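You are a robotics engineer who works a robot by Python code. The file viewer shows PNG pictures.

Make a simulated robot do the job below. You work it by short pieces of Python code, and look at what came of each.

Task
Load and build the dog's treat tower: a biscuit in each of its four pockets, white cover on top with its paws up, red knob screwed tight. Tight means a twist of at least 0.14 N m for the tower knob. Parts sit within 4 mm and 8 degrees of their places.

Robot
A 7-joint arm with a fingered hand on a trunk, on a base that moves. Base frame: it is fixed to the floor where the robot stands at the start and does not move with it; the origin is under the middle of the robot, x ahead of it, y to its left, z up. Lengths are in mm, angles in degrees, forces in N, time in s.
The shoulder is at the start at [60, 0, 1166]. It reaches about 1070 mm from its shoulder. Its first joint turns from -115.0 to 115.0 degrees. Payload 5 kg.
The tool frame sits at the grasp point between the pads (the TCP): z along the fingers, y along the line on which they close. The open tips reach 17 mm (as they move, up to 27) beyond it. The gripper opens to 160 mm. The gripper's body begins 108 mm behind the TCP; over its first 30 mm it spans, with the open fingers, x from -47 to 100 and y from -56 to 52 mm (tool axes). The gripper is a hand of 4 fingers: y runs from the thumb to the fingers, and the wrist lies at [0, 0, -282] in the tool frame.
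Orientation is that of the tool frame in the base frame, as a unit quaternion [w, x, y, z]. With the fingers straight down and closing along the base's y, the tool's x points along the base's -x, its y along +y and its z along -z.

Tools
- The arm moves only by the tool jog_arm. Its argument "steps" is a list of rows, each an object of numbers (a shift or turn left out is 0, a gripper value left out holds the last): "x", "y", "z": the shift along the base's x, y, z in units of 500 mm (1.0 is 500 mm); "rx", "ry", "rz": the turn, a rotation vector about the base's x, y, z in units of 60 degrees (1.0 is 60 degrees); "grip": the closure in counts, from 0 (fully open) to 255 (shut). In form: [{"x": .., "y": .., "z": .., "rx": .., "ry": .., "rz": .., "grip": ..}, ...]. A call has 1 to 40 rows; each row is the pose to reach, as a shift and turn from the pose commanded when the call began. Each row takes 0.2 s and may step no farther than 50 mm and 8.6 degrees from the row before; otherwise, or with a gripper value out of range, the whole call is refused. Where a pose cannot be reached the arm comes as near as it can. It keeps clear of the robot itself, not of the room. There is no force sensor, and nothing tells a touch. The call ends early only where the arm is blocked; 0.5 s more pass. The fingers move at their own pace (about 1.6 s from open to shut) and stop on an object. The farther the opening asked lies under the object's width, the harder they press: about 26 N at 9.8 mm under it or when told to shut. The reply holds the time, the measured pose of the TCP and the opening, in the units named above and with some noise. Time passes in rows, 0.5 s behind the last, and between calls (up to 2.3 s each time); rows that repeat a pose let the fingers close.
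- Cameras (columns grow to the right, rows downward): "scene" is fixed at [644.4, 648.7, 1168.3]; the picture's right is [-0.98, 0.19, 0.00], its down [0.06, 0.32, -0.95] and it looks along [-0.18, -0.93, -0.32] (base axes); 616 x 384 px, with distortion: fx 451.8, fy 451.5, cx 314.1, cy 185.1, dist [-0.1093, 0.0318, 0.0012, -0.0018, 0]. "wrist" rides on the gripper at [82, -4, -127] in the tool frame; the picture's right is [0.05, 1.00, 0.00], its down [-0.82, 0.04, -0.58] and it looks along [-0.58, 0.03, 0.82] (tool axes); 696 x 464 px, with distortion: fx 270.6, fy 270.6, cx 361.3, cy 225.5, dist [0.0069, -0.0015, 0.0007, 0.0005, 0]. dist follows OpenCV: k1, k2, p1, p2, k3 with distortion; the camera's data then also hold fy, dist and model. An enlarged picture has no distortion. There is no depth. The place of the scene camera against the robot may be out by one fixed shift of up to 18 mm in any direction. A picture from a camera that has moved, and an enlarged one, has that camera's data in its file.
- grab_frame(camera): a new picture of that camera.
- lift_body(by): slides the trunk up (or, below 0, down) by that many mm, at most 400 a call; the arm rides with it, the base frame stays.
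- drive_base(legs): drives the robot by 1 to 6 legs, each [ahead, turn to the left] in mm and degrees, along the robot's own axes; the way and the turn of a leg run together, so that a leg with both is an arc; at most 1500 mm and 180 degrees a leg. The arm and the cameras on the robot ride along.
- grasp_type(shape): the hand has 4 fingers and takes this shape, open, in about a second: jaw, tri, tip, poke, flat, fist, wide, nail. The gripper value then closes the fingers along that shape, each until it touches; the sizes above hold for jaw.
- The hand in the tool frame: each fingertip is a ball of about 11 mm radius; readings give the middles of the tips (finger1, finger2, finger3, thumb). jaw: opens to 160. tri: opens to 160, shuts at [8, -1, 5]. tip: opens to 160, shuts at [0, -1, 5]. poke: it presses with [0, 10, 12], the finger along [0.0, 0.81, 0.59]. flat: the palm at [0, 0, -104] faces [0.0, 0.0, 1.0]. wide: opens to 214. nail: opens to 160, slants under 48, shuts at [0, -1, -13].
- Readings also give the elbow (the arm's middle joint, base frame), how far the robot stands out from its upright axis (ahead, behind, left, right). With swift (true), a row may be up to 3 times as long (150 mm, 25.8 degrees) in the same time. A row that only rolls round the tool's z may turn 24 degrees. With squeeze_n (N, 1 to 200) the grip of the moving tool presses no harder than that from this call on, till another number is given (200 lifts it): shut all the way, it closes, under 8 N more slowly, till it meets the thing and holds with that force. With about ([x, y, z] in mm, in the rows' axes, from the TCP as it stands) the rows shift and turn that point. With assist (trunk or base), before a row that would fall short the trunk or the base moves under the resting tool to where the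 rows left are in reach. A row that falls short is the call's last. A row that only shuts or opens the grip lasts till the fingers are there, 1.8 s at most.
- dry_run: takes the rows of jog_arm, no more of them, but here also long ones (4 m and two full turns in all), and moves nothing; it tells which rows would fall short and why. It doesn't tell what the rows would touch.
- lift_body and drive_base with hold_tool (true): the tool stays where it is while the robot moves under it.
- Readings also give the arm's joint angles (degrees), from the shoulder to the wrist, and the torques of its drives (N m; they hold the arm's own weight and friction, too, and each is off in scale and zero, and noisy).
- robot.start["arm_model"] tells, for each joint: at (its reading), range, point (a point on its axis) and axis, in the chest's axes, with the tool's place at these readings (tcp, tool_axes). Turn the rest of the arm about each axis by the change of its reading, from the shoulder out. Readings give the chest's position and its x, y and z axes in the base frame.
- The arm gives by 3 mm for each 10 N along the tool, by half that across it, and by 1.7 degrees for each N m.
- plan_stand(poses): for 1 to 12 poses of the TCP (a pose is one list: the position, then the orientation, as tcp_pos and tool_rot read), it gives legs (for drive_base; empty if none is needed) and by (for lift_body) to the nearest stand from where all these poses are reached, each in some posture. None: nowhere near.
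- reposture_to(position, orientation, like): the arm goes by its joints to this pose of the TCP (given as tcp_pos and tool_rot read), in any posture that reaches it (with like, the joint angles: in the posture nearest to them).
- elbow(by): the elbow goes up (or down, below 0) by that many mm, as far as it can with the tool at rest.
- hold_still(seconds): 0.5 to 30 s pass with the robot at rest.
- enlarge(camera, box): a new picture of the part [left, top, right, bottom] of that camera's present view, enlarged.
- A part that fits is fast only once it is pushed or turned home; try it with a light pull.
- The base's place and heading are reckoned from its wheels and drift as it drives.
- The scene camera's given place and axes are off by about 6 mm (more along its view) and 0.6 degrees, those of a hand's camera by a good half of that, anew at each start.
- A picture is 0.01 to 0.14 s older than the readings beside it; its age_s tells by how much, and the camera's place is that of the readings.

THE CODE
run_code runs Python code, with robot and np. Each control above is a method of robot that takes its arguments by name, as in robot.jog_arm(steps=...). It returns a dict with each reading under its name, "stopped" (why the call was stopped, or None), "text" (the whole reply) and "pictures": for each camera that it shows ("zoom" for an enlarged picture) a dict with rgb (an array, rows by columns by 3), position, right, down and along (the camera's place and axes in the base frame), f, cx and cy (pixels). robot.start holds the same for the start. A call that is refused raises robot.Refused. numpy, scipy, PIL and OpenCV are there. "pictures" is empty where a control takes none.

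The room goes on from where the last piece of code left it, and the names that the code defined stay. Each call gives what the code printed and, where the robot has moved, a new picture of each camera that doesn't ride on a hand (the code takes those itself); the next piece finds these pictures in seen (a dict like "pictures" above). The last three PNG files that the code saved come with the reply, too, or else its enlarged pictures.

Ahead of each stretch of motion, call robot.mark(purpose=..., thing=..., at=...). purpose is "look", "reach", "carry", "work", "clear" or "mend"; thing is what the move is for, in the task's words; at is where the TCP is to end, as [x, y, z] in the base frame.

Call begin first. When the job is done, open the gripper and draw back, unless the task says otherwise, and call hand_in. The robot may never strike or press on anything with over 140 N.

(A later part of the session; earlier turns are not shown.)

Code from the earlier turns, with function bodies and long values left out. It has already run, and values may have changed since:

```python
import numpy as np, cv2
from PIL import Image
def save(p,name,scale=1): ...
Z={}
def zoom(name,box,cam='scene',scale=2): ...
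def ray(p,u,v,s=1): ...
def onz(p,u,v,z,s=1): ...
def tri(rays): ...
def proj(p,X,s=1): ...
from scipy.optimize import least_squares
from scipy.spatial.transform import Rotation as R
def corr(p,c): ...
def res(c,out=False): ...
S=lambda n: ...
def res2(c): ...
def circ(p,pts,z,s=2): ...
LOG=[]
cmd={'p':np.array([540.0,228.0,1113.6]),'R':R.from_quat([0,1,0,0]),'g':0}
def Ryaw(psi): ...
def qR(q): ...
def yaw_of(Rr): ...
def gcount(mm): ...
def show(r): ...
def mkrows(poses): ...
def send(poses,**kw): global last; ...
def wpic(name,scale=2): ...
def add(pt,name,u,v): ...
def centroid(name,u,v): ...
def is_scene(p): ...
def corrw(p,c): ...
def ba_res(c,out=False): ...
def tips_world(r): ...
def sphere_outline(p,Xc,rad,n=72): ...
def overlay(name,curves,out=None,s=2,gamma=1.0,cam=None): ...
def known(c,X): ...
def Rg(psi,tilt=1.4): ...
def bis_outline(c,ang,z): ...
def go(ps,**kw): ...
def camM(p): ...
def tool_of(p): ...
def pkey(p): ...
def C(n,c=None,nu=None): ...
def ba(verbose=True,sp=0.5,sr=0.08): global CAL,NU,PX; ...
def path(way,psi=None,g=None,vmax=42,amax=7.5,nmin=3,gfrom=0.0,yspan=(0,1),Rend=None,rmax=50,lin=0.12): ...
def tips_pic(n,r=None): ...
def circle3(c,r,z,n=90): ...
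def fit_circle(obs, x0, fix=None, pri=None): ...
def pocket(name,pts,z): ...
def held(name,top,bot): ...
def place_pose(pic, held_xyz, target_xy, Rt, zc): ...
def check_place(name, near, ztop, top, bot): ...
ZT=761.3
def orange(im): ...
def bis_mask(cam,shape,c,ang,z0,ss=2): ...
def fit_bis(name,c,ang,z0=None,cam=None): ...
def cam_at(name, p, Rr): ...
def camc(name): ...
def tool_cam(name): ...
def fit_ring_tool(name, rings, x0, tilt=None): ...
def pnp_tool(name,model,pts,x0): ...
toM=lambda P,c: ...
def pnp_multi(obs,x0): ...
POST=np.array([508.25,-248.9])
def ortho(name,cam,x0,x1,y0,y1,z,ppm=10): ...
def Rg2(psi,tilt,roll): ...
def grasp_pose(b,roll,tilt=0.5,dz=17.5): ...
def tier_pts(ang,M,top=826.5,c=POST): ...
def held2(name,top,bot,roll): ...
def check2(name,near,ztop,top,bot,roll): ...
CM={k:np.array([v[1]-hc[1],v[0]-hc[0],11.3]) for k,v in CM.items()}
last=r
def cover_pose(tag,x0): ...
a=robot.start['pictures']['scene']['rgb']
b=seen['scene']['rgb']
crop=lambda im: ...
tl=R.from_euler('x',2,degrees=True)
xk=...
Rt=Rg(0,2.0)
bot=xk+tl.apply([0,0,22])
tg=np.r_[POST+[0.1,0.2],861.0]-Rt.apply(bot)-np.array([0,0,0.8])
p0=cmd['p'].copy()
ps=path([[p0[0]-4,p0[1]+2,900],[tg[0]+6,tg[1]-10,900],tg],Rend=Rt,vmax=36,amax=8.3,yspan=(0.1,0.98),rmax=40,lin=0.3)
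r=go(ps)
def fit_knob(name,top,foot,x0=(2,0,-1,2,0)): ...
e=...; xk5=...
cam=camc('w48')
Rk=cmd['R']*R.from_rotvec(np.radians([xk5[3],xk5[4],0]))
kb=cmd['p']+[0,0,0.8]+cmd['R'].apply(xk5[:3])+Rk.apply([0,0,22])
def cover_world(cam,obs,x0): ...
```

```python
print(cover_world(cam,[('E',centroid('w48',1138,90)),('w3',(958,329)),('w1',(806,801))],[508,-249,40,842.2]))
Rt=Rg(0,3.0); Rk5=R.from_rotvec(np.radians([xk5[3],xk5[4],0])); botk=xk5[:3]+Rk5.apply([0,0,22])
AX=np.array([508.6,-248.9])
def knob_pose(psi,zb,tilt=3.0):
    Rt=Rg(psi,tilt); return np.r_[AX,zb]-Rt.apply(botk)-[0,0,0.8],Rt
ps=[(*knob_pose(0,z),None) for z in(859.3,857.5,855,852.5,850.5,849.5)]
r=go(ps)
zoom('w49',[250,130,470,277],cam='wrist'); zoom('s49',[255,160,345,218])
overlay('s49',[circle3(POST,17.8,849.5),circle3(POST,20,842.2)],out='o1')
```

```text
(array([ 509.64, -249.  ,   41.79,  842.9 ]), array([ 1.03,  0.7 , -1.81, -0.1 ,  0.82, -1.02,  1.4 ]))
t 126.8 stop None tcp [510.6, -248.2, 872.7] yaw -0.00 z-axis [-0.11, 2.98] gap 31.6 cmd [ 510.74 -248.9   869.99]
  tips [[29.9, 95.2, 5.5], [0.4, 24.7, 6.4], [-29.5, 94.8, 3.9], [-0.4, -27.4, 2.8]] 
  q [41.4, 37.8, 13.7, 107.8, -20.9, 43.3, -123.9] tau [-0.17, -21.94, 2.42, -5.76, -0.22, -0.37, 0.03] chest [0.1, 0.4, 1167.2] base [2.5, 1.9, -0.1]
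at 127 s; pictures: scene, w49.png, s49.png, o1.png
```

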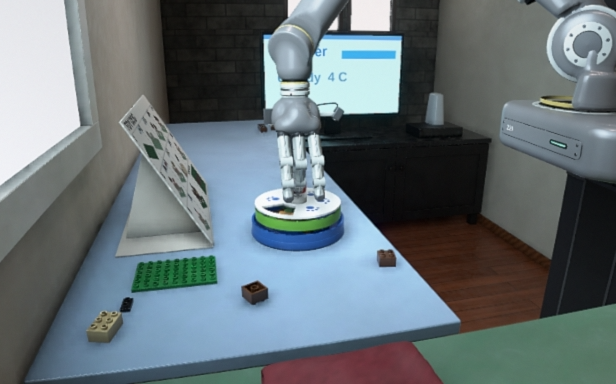

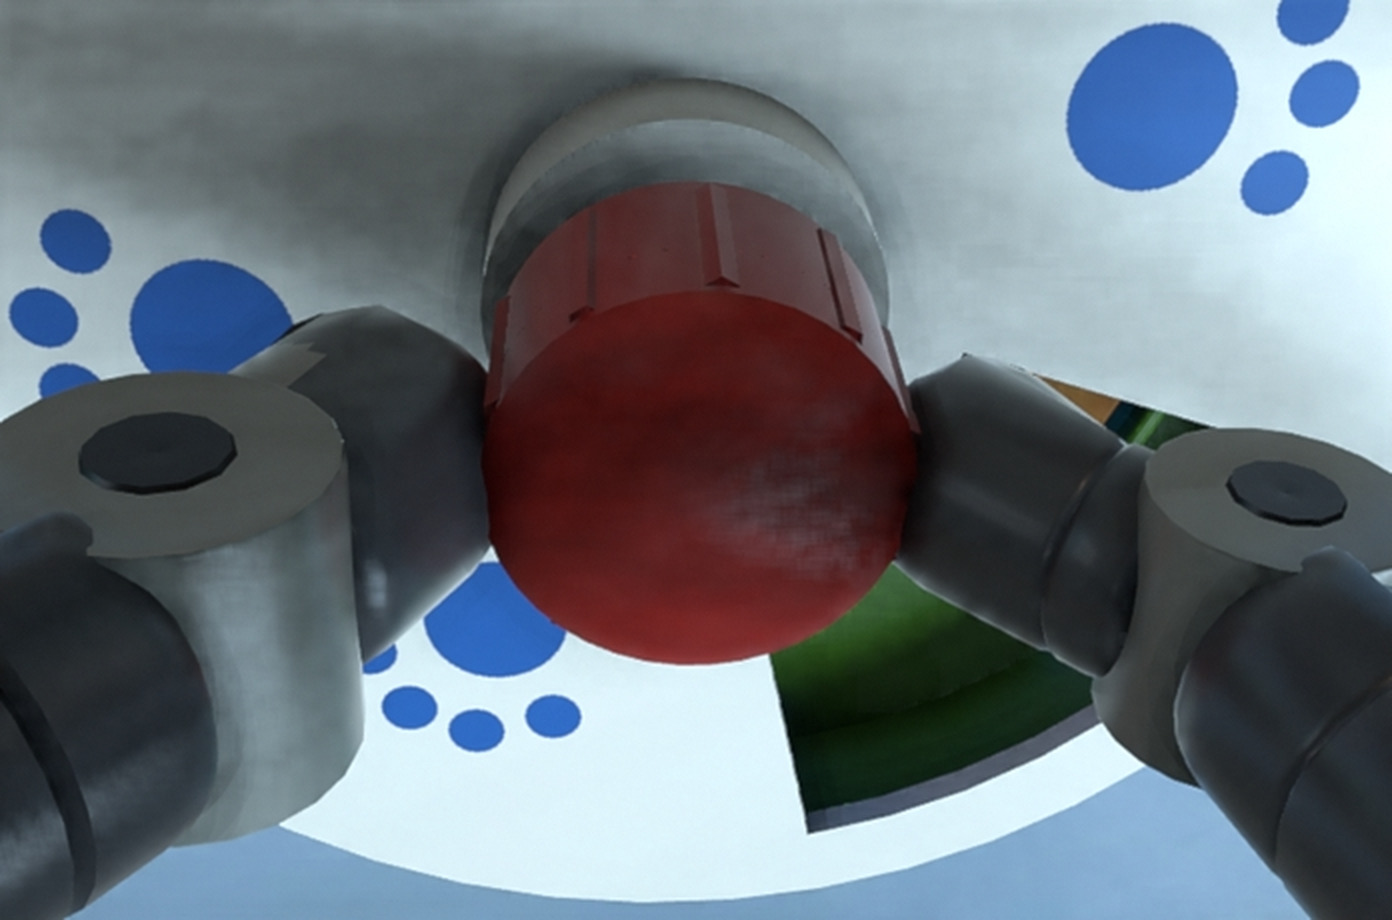

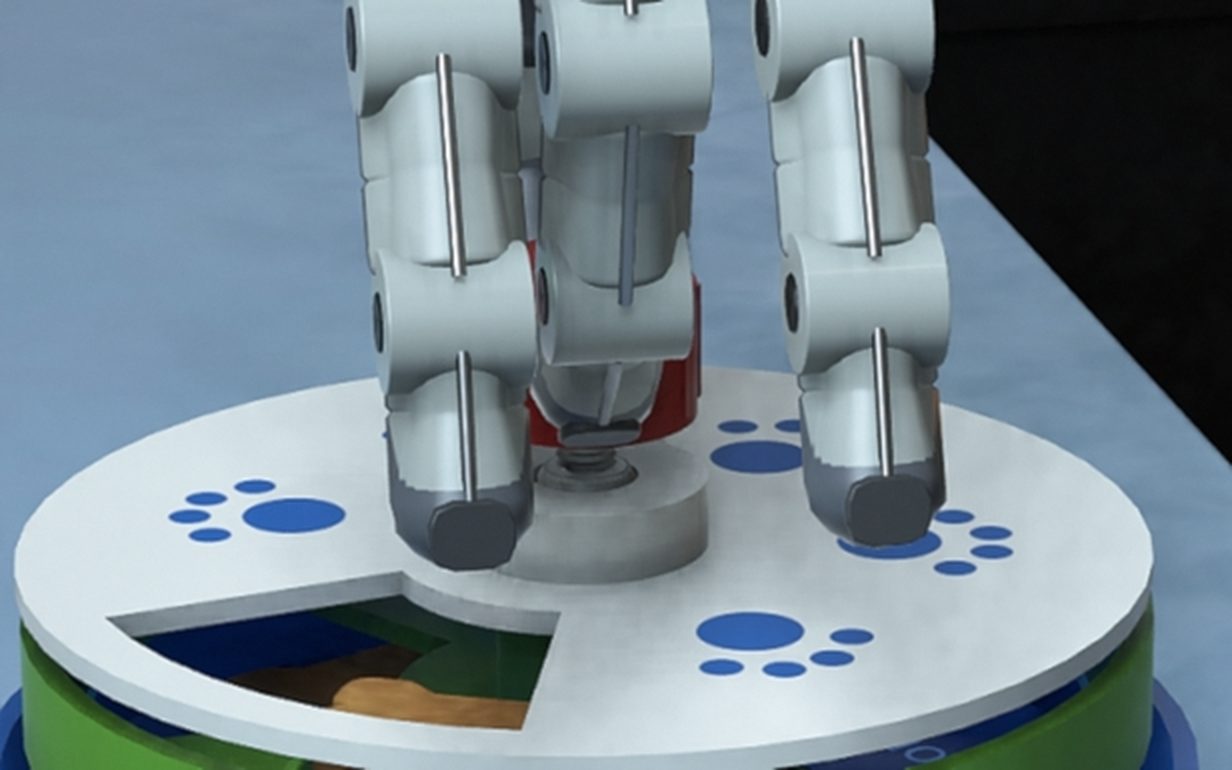

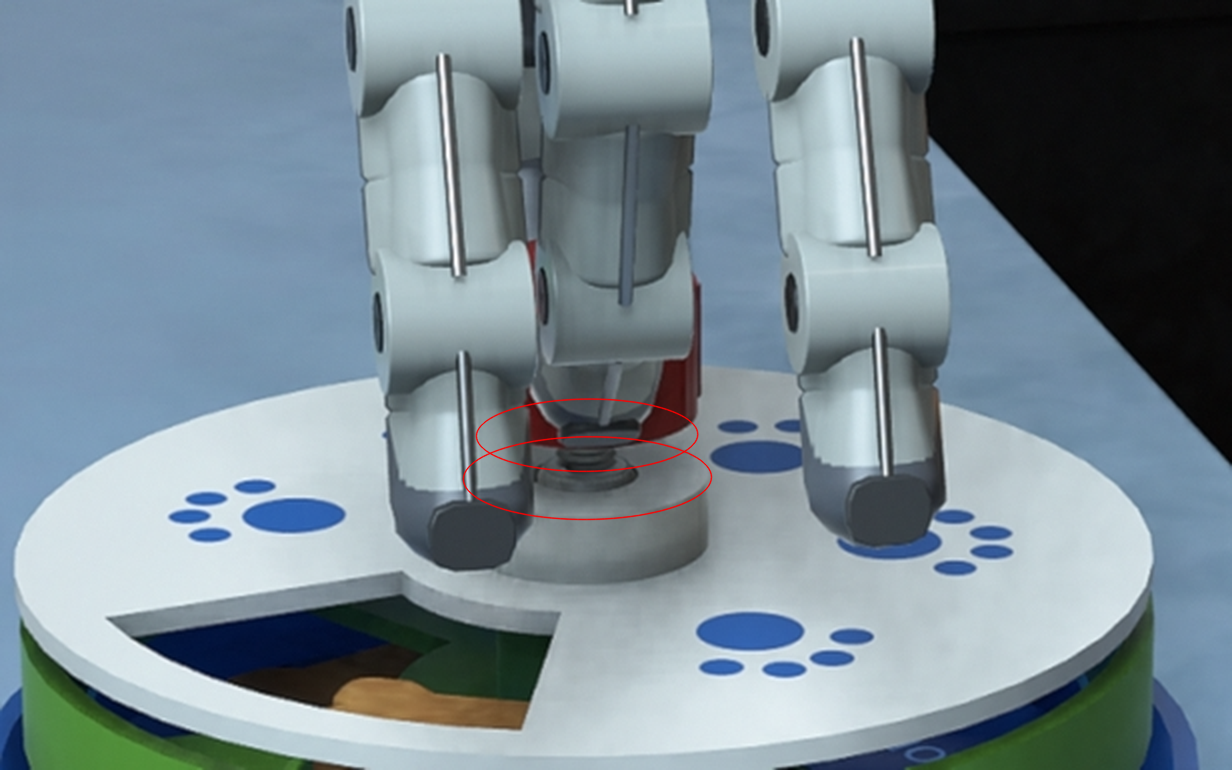

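```python
ST={'psi':0.0,'zb':849.5}
def screw(dpsi,dz,step=8.3,ramp=True,**kw):
    n=int(np.ceil(abs(dpsi)/step))+ (1 if ramp else 0)
    w=np.ones(n); 
    if ramp: w[0]=0.5; w[-1]=0.5
    f=np.cumsum(w)/w.sum()
    ps=[(*knob_pose(ST['psi']+dpsi*x,ST['zb']+dz*x),None) for x in f]
    r=go(ps,**kw); ST['psi']+=dpsi; ST['zb']+=dz; print(ST,[l for l in r['text'].split('\n') if 'allow' in l]); return r
robot.mark(purpose='work',thing='red knob',at=[508.6,-251,866])
r=screw(-100,0.0)
zoom('w50',[250,130,470,277],cam='wrist'); zoom('s50',[255,160,345,218])
overlay('s50',[circle3(POST,17.8,853.2),circle3(POST,20,842.2)])
```

```text
t 130.0 stop None tcp [507.8, -250.9, 870.9] yaw -99.98 z-axis [3.3, -0.37] gap 31.3 cmd [ 508.23 -251.01  869.99]
  tips [[29.9, 95.2, 5.5], [0.4, 24.7, 6.4], [-29.5, 94.8, 3.9], [-0.4, -27.4, 2.8]] 
  q [20.9, 35.1, -10.8, 112.5, 5.7, 35.5, -41.2] tau [0.21, -22.25, -0.53, -6.91, 0.07, -0.68, 0.23] chest [0.3, 0.3, 1167.0] base [2.5, 1.9, -0.1]
{'psi': -100.0, 'zb': 849.5} ["joints allow a turn about the tool's z of: [290.0, -180.0]"]
at 130 s; pictures: scene, w50.png, s50.png
```

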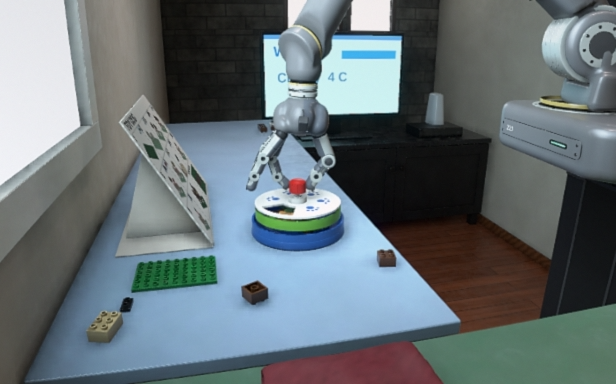

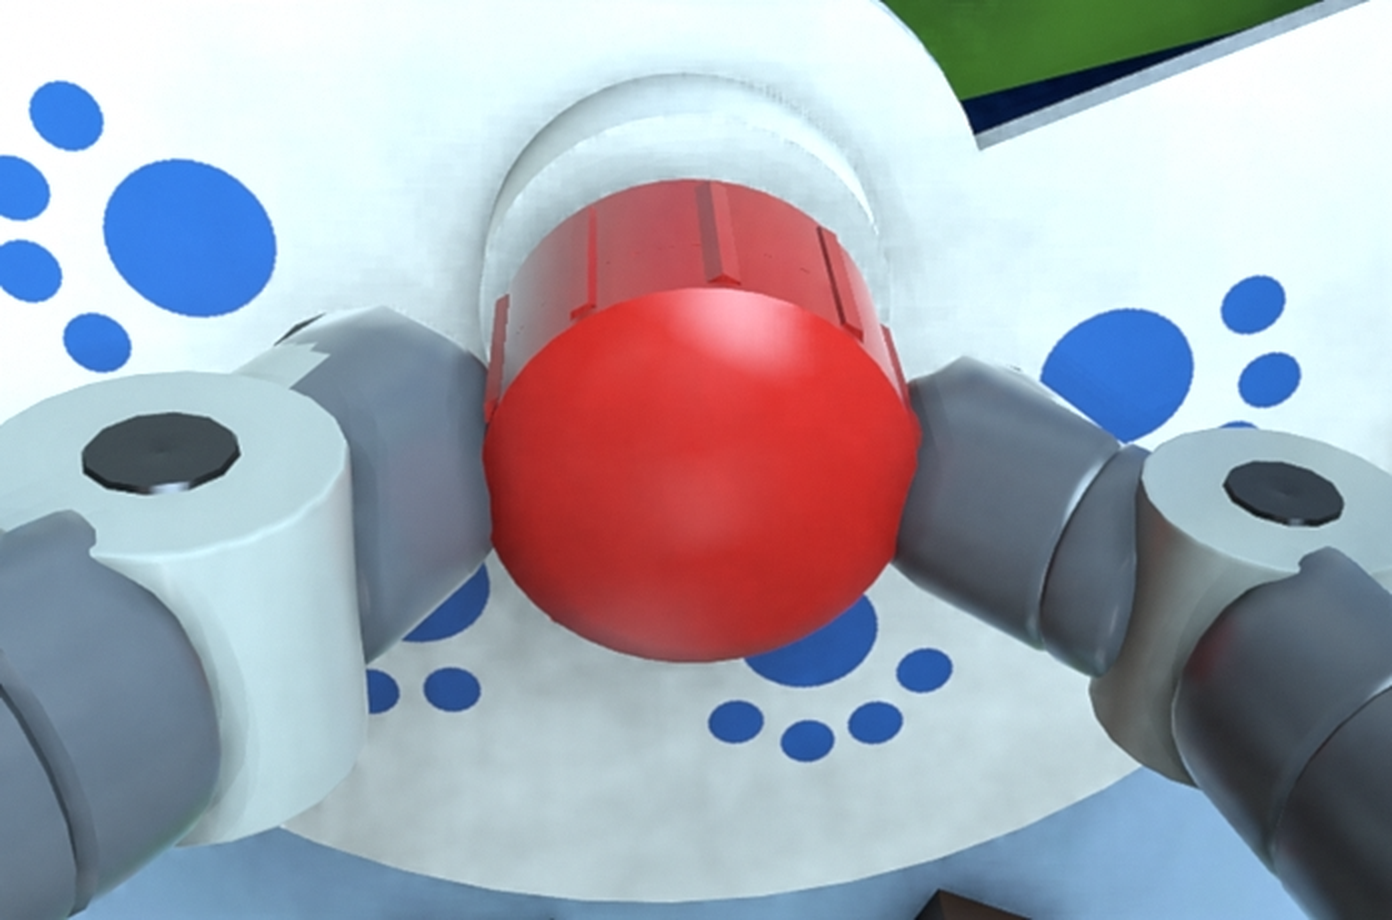

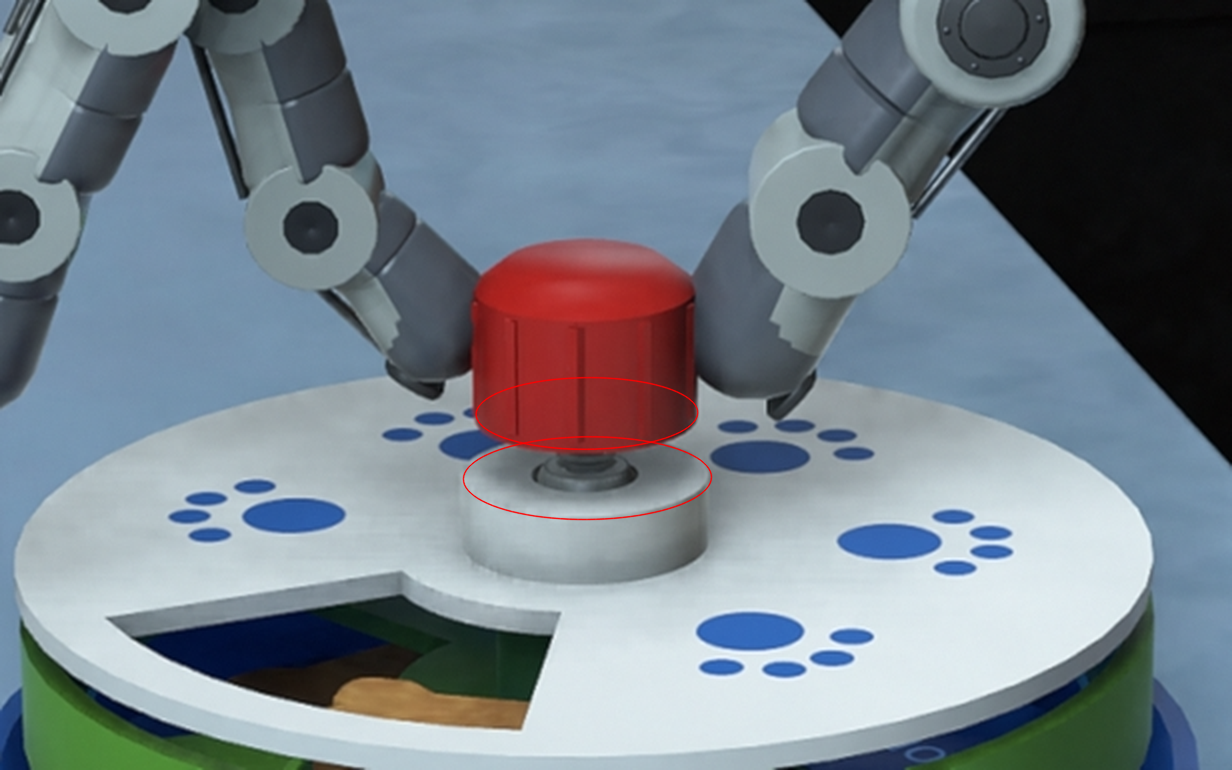

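```python
def knob_low(name,us=(545,555)):
    im=np.array(Image.fromarray(Z[name]['rgb']).resize((1232,770),Image.BILINEAR)).astype(float); out=[]
    for u in range(us[0],us[1],2):
        red=(im[300:560,u,0]-im[300:560,u,1])/(im[300:560,u,0]+im[300:560,u,1]+10)
        i=np.nonzero(red>0.25)[0]
        if len(i)==0: continue
        i=i.max(); v=300+i+(red[i]-0.25)/(red[i]-red[i+1])
        o,d=ray(C(name),u,v,2); # intersect with cylinder r=17.8 about the post
        a=d[:2]@d[:2]; b=2*d[:2]@(o[:2]-POST-[0.4,0]); c=(o[:2]-POST-[0.4,0])@(o[:2]-POST-[0.4,0])-17.8**2; t=(-b-np.sqrt(b*b-4*a*c))/(2*a); out.append(o[2]+t*d[2])
    return np.round(np.median(out),2) if out else None
print(knob_low('s49'),knob_low('s50'),knob_low('s50',(560,620)))
r=screw(-180,-1.2)
zoom('w51',[250,130,470,277],cam='wrist'); zoom('s51',[255,160,345,218]); print(knob_low('s51',(545,620)))
```

```text
853.41 852.43 852.26
t 134.8 stop None tcp [509.4, -247.8, 870.5] yaw 80.10 z-axis [-2.97, 0.5] gap 31.6 cmd [ 508.97 -246.79  868.79]
  tips [[29.9, 95.2, 5.5], [-0.3, 24.5, 4.4], [-29.5, 94.8, 3.9], [-0.1, -26.3, 4.3]] 
  q [-15.7, 56.6, -58.7, 107.2, 39.6, 65.8, 101.3] tau [0.19, -21.89, -9.43, -2.88, -1.05, -0.16, 0.12] chest [0.5, 0.3, 1167.5] base [2.5, 1.9, -0.1]
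{'psi': -280.0, 'zb': 848.3} ["joints allow a turn about the tool's z of: [110.0, -350.0]"]
850.77
at 135 s; pictures: scene, w51.png, s51.png
```

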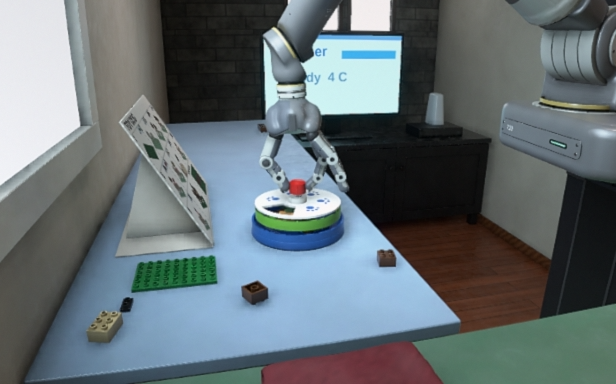

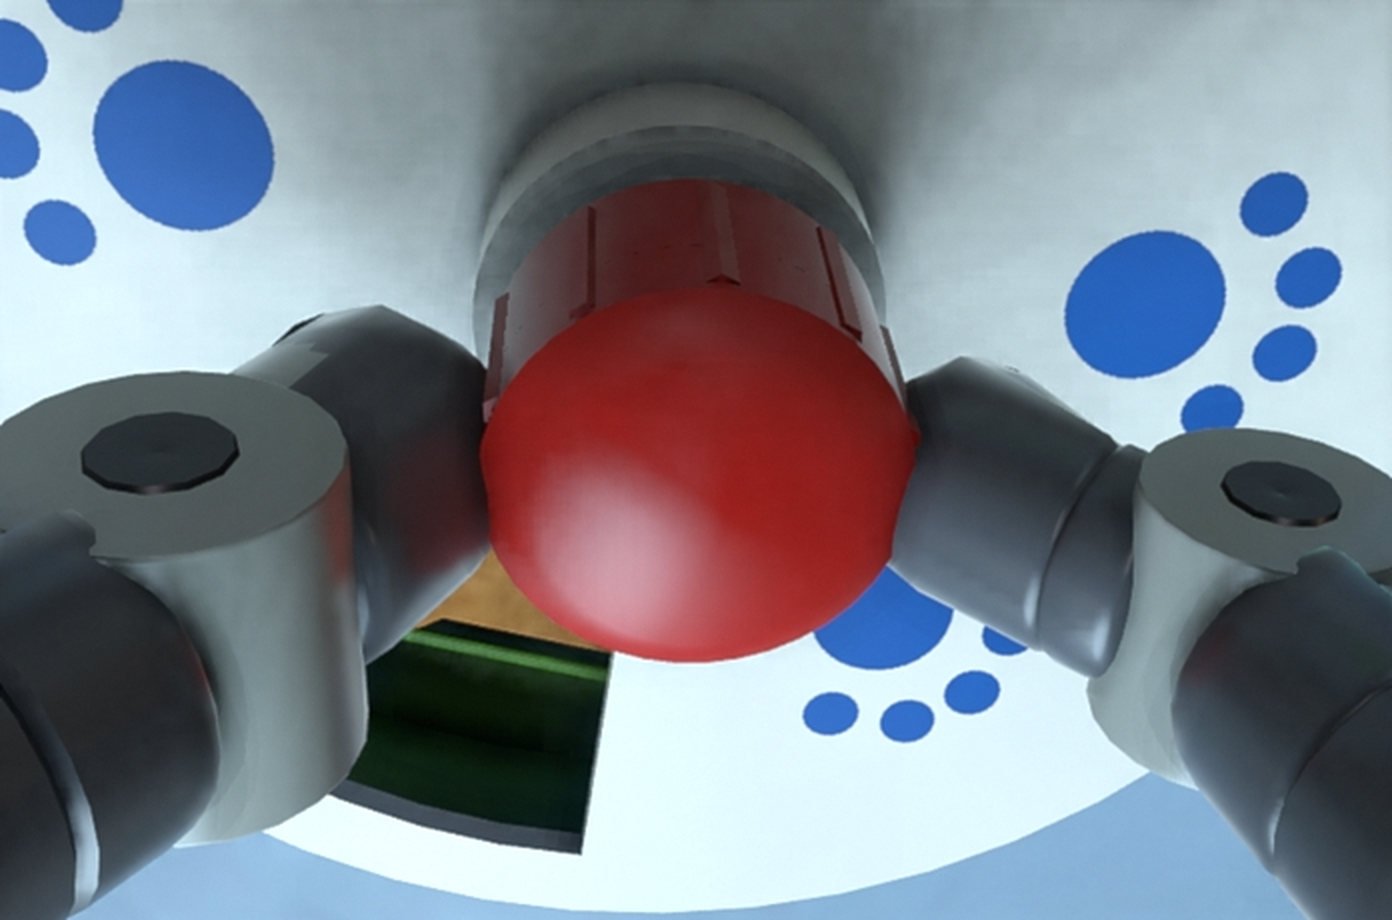

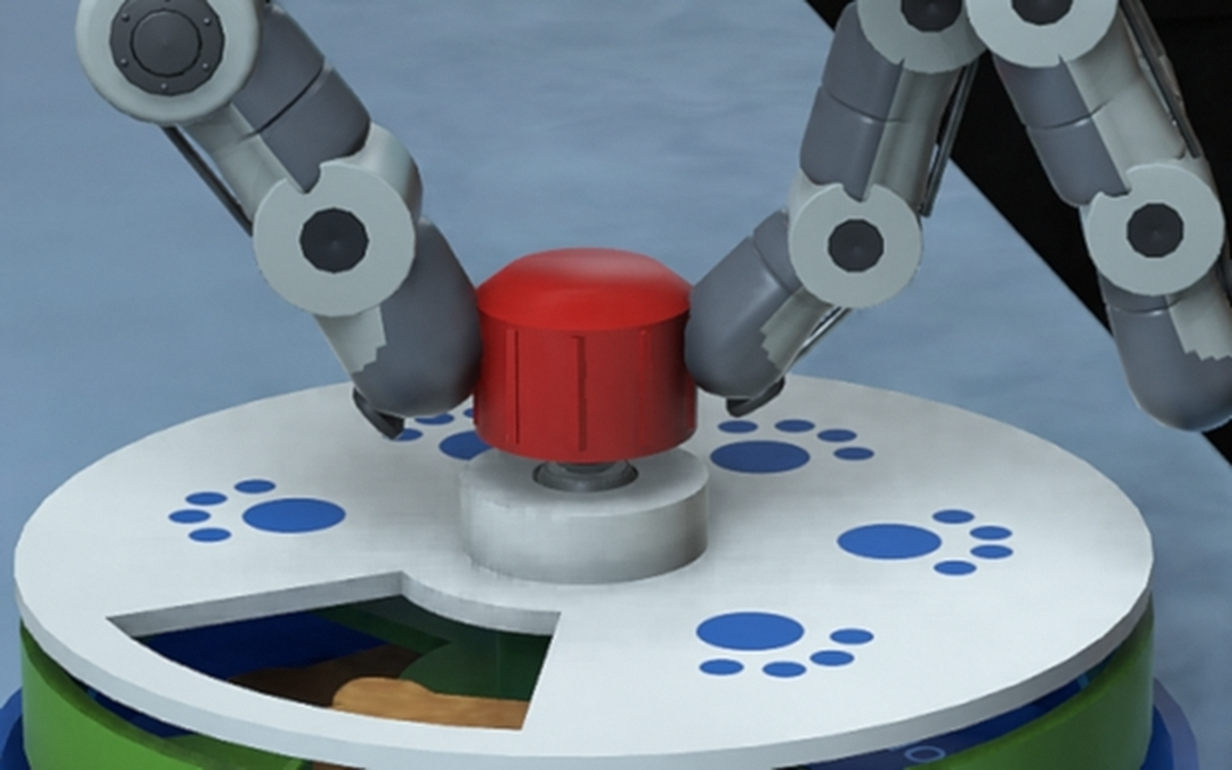

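```python
r=screw(-85,-0.3)
zb=850.77-85/120
AX2=np.array([508.5,-249.2])
p1=np.r_[AX2,zb+19.5]; psi=ST['psi']
# let go, stand the hand upright on the knob's axis
r=go([(cmd['p']+[0,0,1.8],cmd['R'],gcount(54)),(p1,Ryaw(psi+3),None),(p1,Ryaw(psi+10),None)]+[(p1,Ryaw(psi+10+a),None) for a in np.cumsum([16]+[23]*15+[17,11,6])]) if False else None
def roll_rows(p_from,p_to,psi0,angles,g=None):
    # rows as explicit rotation vectors about base z (may exceed 180 degrees)
    rows=[]; tot=angles[-1]
    for a in angles:
        d=(p_from+(p_to-p_from)*a/tot-cmd['p'])/500; rows.append(dict(x=float(d[0]),y=float(d[1]),z=float(d[2]),rx=0.0,ry=0.0,rz=float(a/60)))
    if g is not None: rows[-1]['grip']=float(g)
    return rows
r=go([(cmd['p']+[0,0,1.6],cmd['R'],gcount(54)),(cmd['p']+[0,0,1.6],cmd['R'],None),(p1,Ryaw(psi+4),None)]); psi+=4
zoom('s52',[255,160,345,218]); print(knob_low('s52',(560,600)))
ang=np.cumsum([10,18]+[23]*15+[16,9,3]); print(ang[-1],psi+ang[-1])
print(robot.dry_run(steps=roll_rows(p1,p1,psi,ang))['text'])
```

```text
t 137.5 stop None tcp [511.4, -249.6, 868.7] yaw -4.94 z-axis [0.02, 3.21] gap 31.4 cmd [ 510.73 -249.09  868.49]
  tips [[29.9, 95.2, 5.5], [-0.1, 25.0, 4.5], [-29.5, 94.8, 3.9], [-0.2, -26.7, 2.8]] 
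  q [-20.6, 70.1, -72.7, 107.9, 51.3, 84.6, 168.9] tau [-1.0, -22.51, -10.6, -2.26, -0.01, -0.14, 0.13] chest [0.4, 0.4, 1167.5] base [2.5, 1.9, -0.1]
{'psi': -365.0, 'zb': 848.0} ["joints allow a turn about the tool's z of: [30.0, -360.0]"]
t 138.6 stop None tcp [508.7, -250.4, 869.8] yaw -1.03 z-axis [-0.11, 0.12] gap 53.5 cmd [ 508.5  -249.2   869.56]
  tips [[30.6, 113.2, -4.8], [-0.3, 37.5, 5.7], [-29.7, 113.7, -6.3], [-0.1, -38.0, 3.7]] 
  q [-23.9, 73.7, -76.2, 109.5, 53.6, 85.6, 164.4] tau [0.11, -23.89, -11.92, -1.84, -0.3, -0.08, 0.15] chest [0.7, 0.1, 1166.5] base [2.5, 1.9, -0.1]
850.5
401 40.0
Traceback (most recent call last):
  File "code85", line 18, in <module>
    print(robot.dry_run(steps=roll_rows(p1,p1,psi,ang))['text'])
          ~~~~~~~~~~~~~^^^^^^^^^^^^^^^^^^^^^^^^^^^^^^^^
Refused: 6.683333333333334 is not a number from -6.66667 to 6.66667
at 139 s; pictures: scene, s52.png
```

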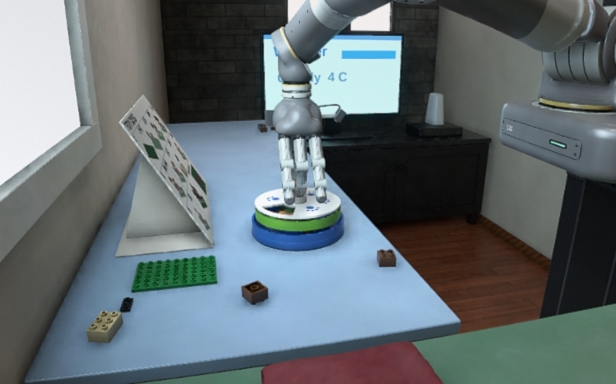

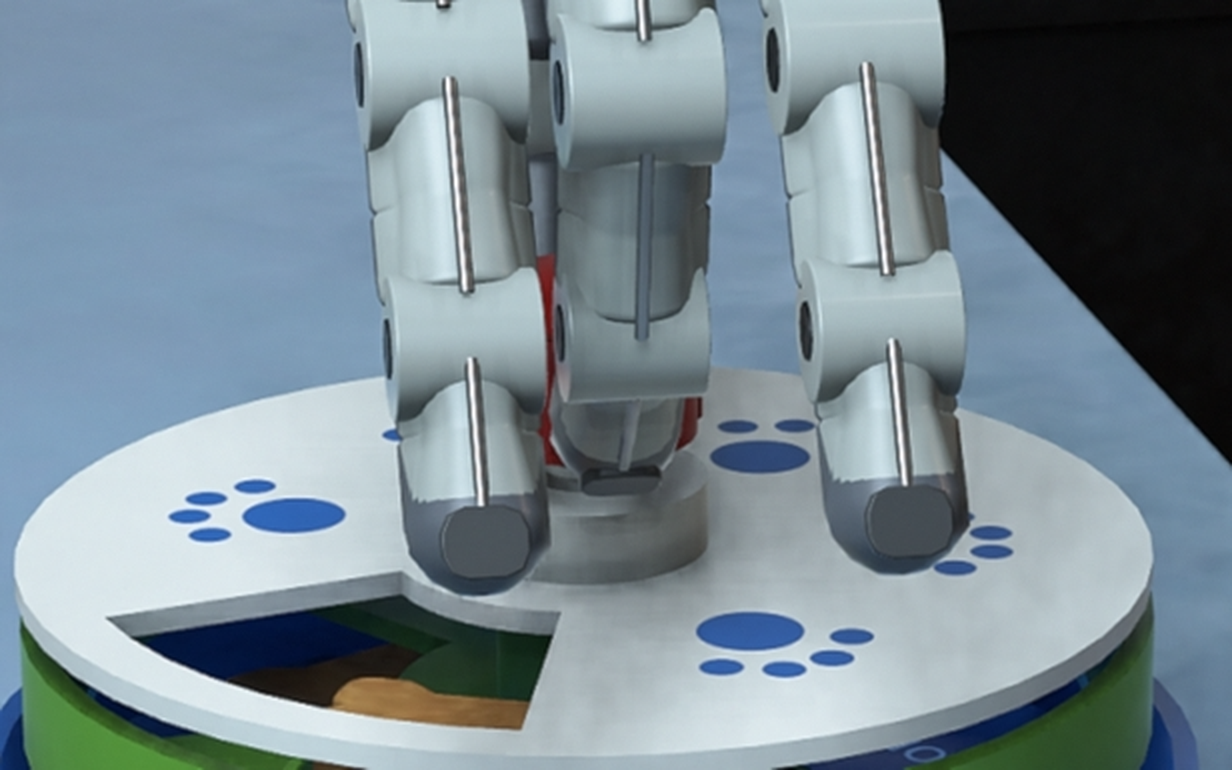

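```python
def roll(dpsi,dz=0.0,step=23.0,g=None,test=False,**kw):
    global last
    n=int(np.ceil(abs(dpsi)/step))+2
    w=np.ones(n); w[0]=w[-1]=0.3; w[1]=w[-2]=0.7
    ang=np.cumsum(w)/w.sum()*dpsi
    rows=roll_rows(cmd['p'],cmd['p']+[0,0,dz],0,ang)
    t=robot.dry_run(steps=rows)['text']
    if not t.startswith('every row'): print(t); raise SystemExit('not in reach')
    if g is not None: rows.append(dict(rows[-1],grip=float(g)))
    r=robot.jog_arm(steps=rows,**kw); last=r; LOG.append(r)
    cmd['p']=cmd['p']+[0,0,dz]; cmd['R']=R.from_euler('z',dpsi,degrees=True)*cmd['R']; ST['psi']+=dpsi; show(r)
    if r['stopped'] or 'out of reach' in r['text']: print(r['text'])
    print(ST['psi'],[l for l in r['text'].split('\n') if 'allow' in l]); return r
ST['psi']=-361.0
robot.mark(purpose='reach',thing='red knob',at=[508.5,-249.2,869.6])
r=roll(395)
zoom('w53',[250,130,470,277],cam='wrist'); zoom('s53',[255,160,345,218])
```

```text
t 143.0 stop None tcp [508.8, -248.1, 868.8] yaw 34.19 z-axis [-0.19, -0.18] gap 54.7 cmd [ 508.5  -249.2   869.56]
  tips [[29.3, 122.0, -11.6], [-0.3, 37.5, 5.7], [-30.3, 123.8, -15.0], [0.4, -38.7, 3.3]] 
  q [39.1, 36.9, 12.5, 109.8, -24.0, 40.3, -152.5] tau [-0.04, -24.02, 3.16, -7.91, 0.05, -0.06, 0.02] chest [0.2, 0.5, 1166.5] base [2.5, 1.9, -0.1]
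34.0 ["joints allow a turn about the tool's z of: [360.0, -40.0]"]
at 143 s; pictures: scene, w53.png, s53.png
```

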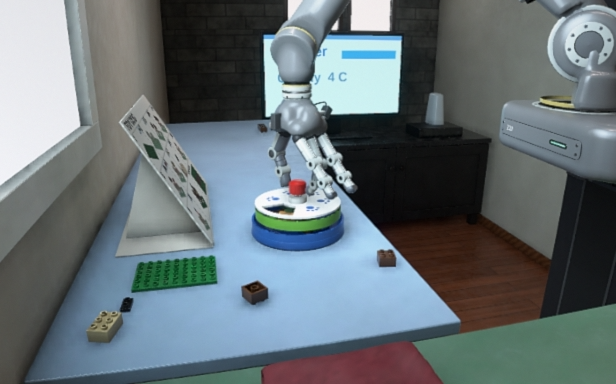

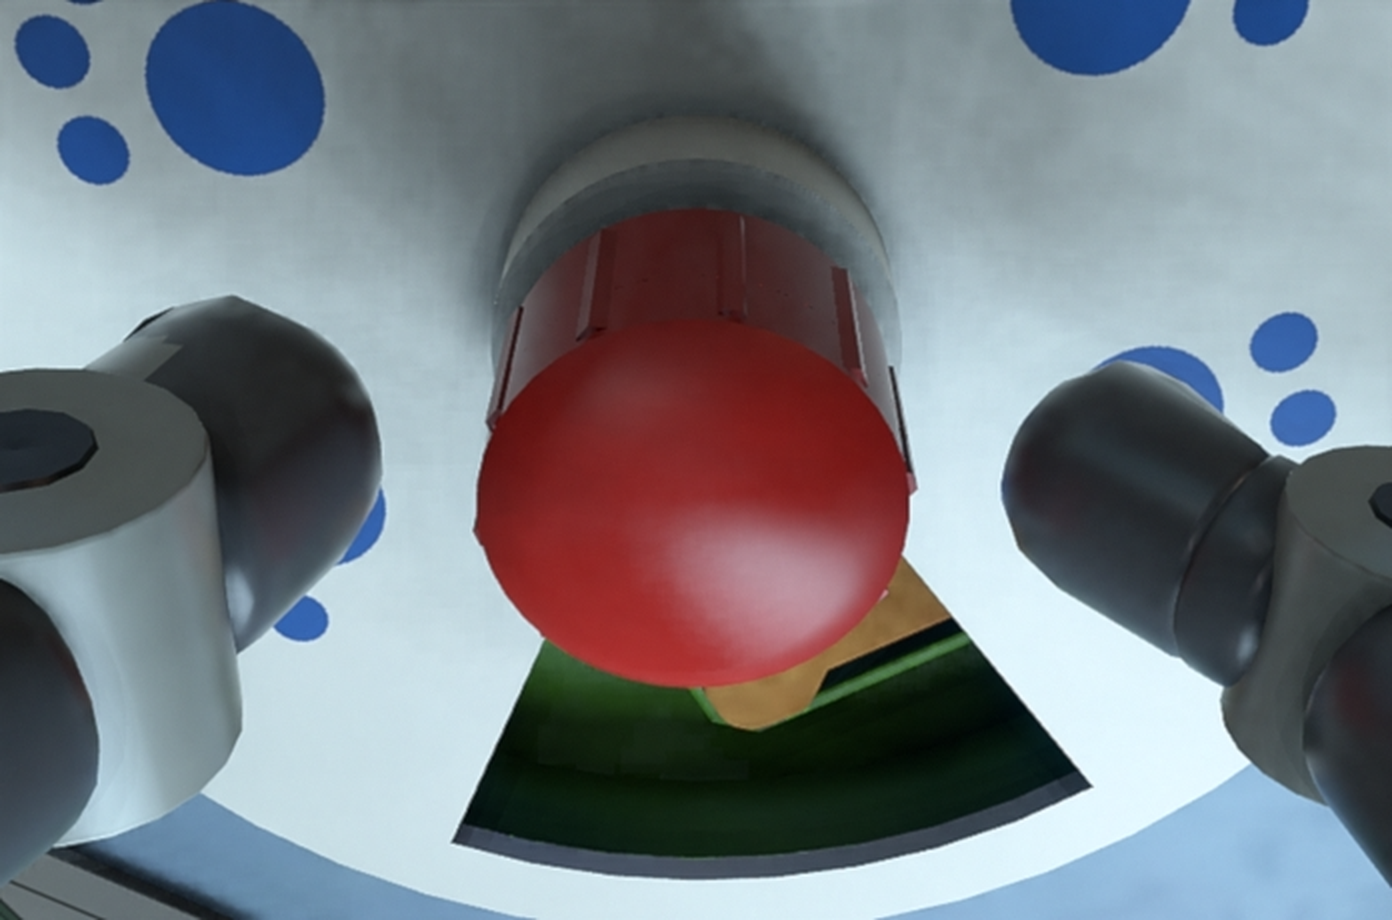

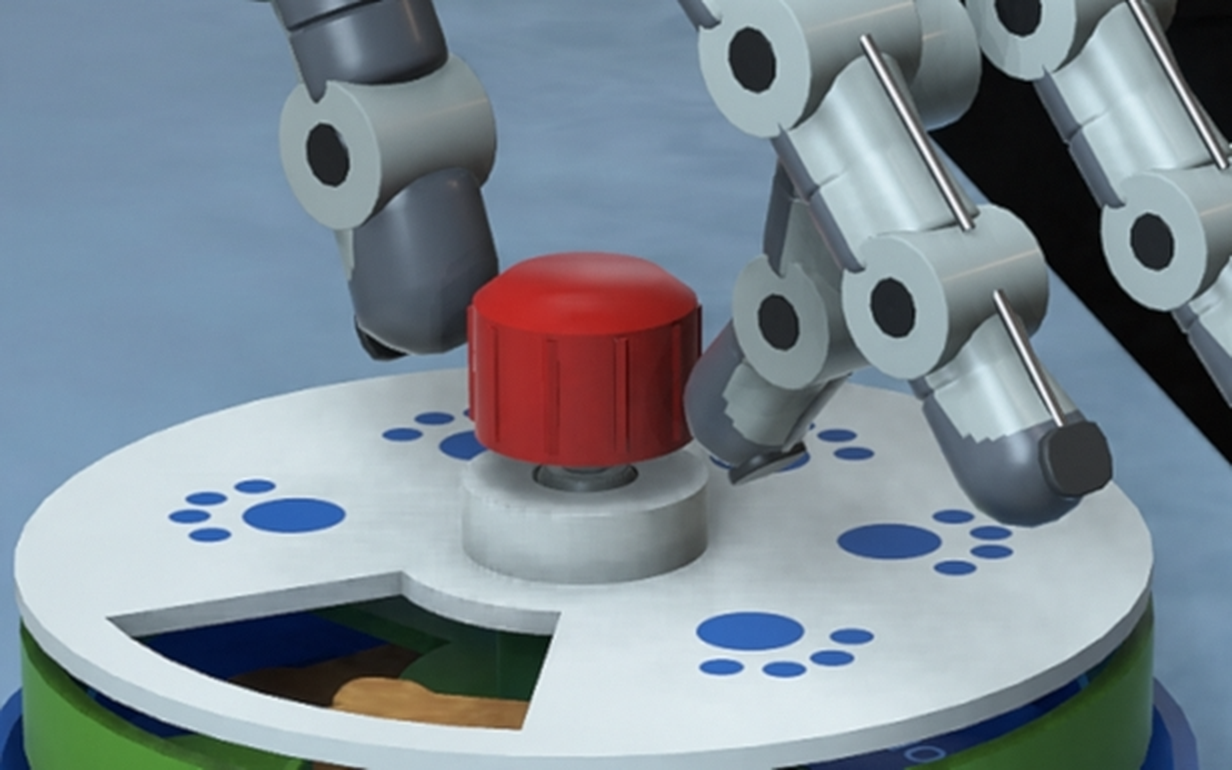

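```python
robot.mark(purpose='work',thing='red knob',at=[508.5,-249.2,866.3])
r=send([(cmd['p'],cmd['R'],gcount(20))])
r=roll(-390,dz=-3.25)
print(r['text'])
z=zoom('s2a',[255,160,345,218]); print(knob_low('s2a',(560,620)))
z=zoom('s2w',[250,130,470,277],cam='wrist')
```

```text
t 144.3 stop None tcp [508.5, -249.7, 868.2] yaw 33.97 z-axis [-0.19, -0.18] gap 32.4 cmd [ 508.5  -249.2   869.56]
  tips [[30.3, 107.8, -1.6], [-0.1, 24.7, 5.1], [-30.6, 110.4, -3.8], [0.1, -27.8, 3.7]] 
  q [39.1, 36.9, 12.4, 109.8, -23.9, 40.3, -152.3] tau [0.11, -25.6, 2.87, -7.88, -0.28, -0.23, 0.07] chest [0.2, 0.4, 1166.5] base [2.5, 1.9, -0.1]
t 148.5 stop None tcp [508.1, -248.8, 865.1] yaw 3.55 z-axis [-0.11, -0.0] gap 31.6 cmd [ 508.5  -249.2   866.31]
  tips [[30.3, 107.8, -1.6], [0.2, 25.2, 6.2], [-29.7, 95.4, 4.8], [0.1, -27.8, 3.7]] 
  q [-23.8, 73.4, -75.2, 109.6, 54.1, 84.2, 160.4] tau [0.9, -22.98, -13.97, -2.67, -0.1, -0.72, 0.18] chest [-0.4, 0.6, 1167.4] base [2.5, 1.9, -0.1]
-356.0 ["joints allow a turn about the tool's z of: [40.0, -360.0]"]
time: 148.5
tcp_pos: [508.1, -248.8, 865.1]
tool_rot: [-0.001, -0.031, 1.0, 0.0]
finger_gap: 31.6
shape: tip
fingertips: [[30.3, 107.8, -1.6], [0.2, 25.2, 6.2], [-29.7, 95.4, 4.8], [0.1, -27.8, 3.7]]
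joint angles: [-23.8, 73.4, -75.2, 109.6, 54.1, 84.2, 160.4]
joint torques: [0.9, -22.98, -13.97, -2.67, -0.1, -0.72, 0.18]
elbow: [414.7, 116.0, 1267.3]
joints allow a turn about the tool's z of: [40.0, -360.0]
trunk travel left (down, up): [-775.0, 215.0]
robot x, y, heading: [2.5, 1.9, -0.1]
stands out: [570.0, 302.0, 345.0, 345.0]
chest position: [-0.4, 0.6, 1167.4]
chest axes: [[1.0, 0.0002, -0.0001], [-0.0002, 1.0, -0.0003], [0.0001, 0.0003, 1.0]]
None
at 148 s; pictures: scene, s2a.png, s2w.png
```

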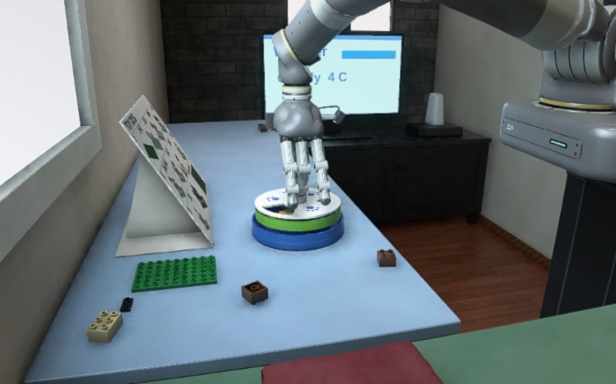

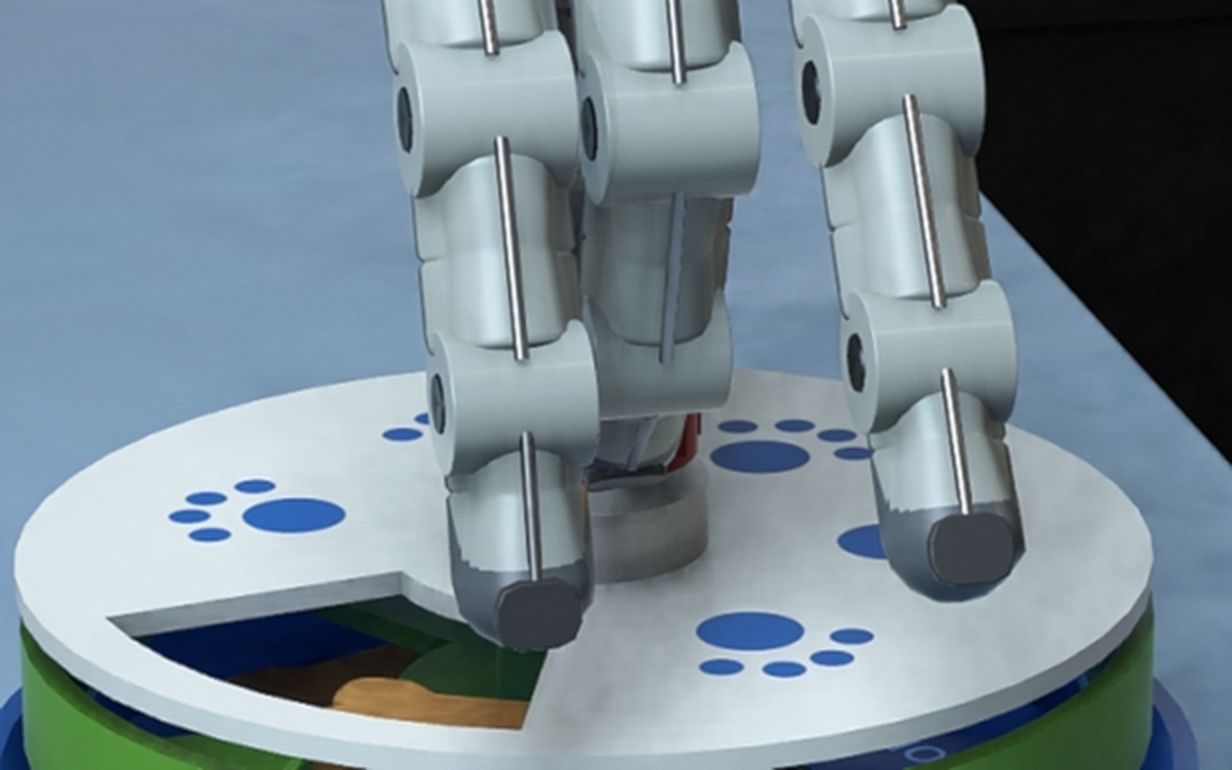

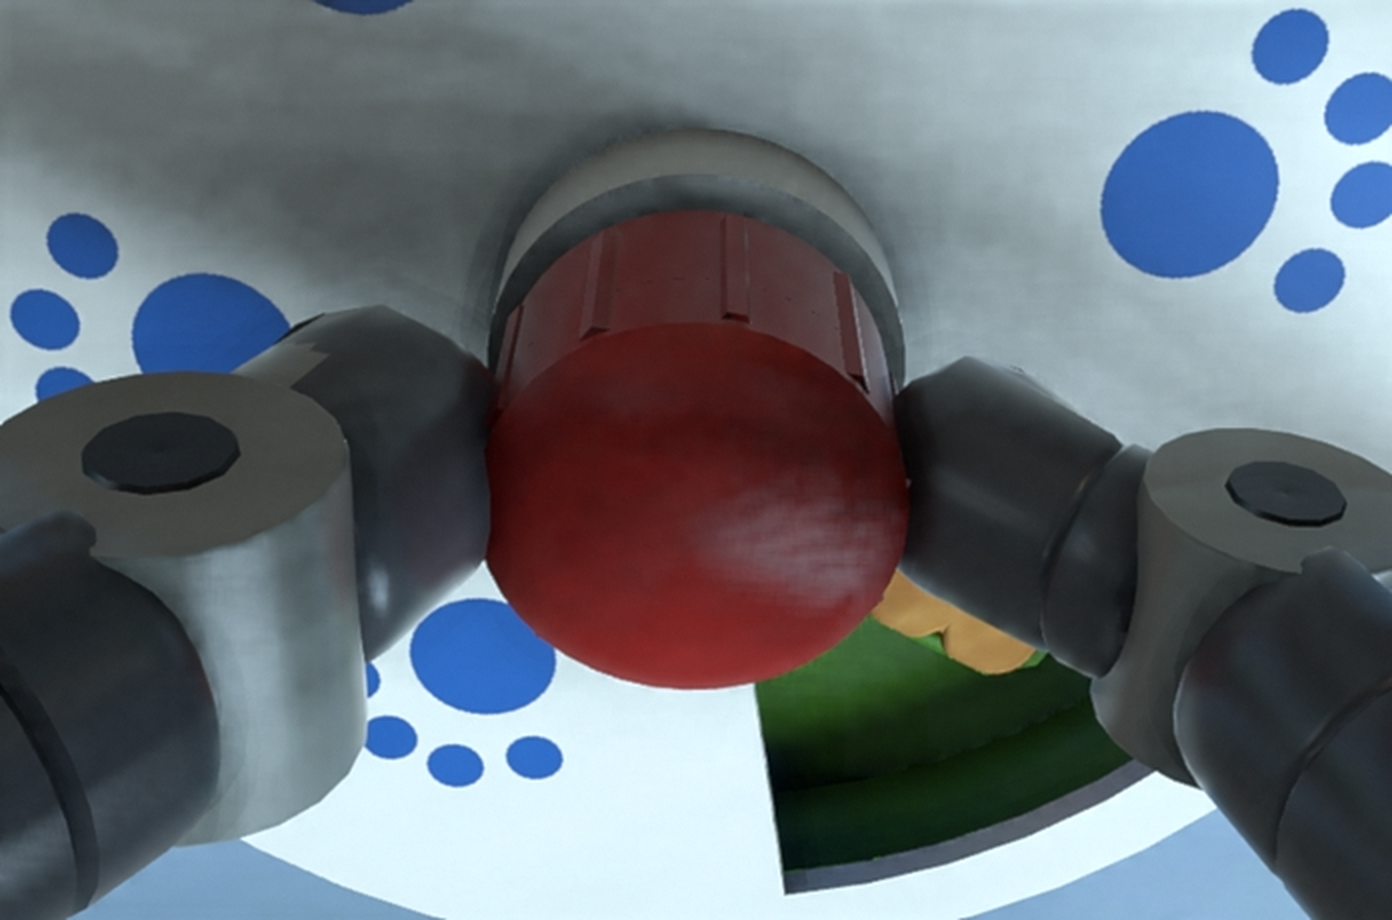

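```python
robot.mark(purpose='reach',thing='red knob',at=[508.5,-249.2,866.3])
r=send([(cmd['p'],cmd['R'],gcount(54))])
r=roll(+390)
z=zoom('s3a',[255,160,345,218]); print(knob_low('s3a',(560,620)))
z=zoom('s3w',[250,130,470,277],cam='wrist')
```

```text
t 150.0 stop None tcp [508.8, -249.9, 865.9] yaw 4.01 z-axis [-0.23, -0.01] gap 54.3 cmd [ 508.5  -249.2   866.31]
  tips [[30.1, 122.6, -13.2], [0.2, 38.1, 5.0], [-29.8, 120.8, -10.1], [0.1, -39.2, 4.0]] 
  q [-23.7, 73.2, -75.1, 109.6, 53.9, 84.1, 160.0] tau [-0.24, -23.1, -11.24, -1.85, -0.2, -0.04, 0.14] chest [-0.4, 0.4, 1167.4] base [2.5, 1.9, -0.1]
t 154.3 stop None tcp [509.8, -248.8, 865.8] yaw 34.19 z-axis [-0.22, -0.07] gap 54.3 cmd [ 508.5  -249.2   866.31]
  tips [[30.0, 121.8, -12.0], [0.2, 38.1, 5.0], [-29.9, 124.9, -15.3], [0.1, -39.2, 4.0]] 
  q [39.4, 37.3, 12.7, 109.6, -24.2, 40.3, -152.5] tau [0.06, -25.25, 1.66, -6.73, -0.16, -0.13, 0.02] chest [-1.1, -0.3, 1164.3] base [2.5, 1.9, -0.1]
34.0 ["joints allow a turn about the tool's z of: [360.0, -40.0]"]
846.79
at 154 s; pictures: scene, s3a.png, s3w.png
```

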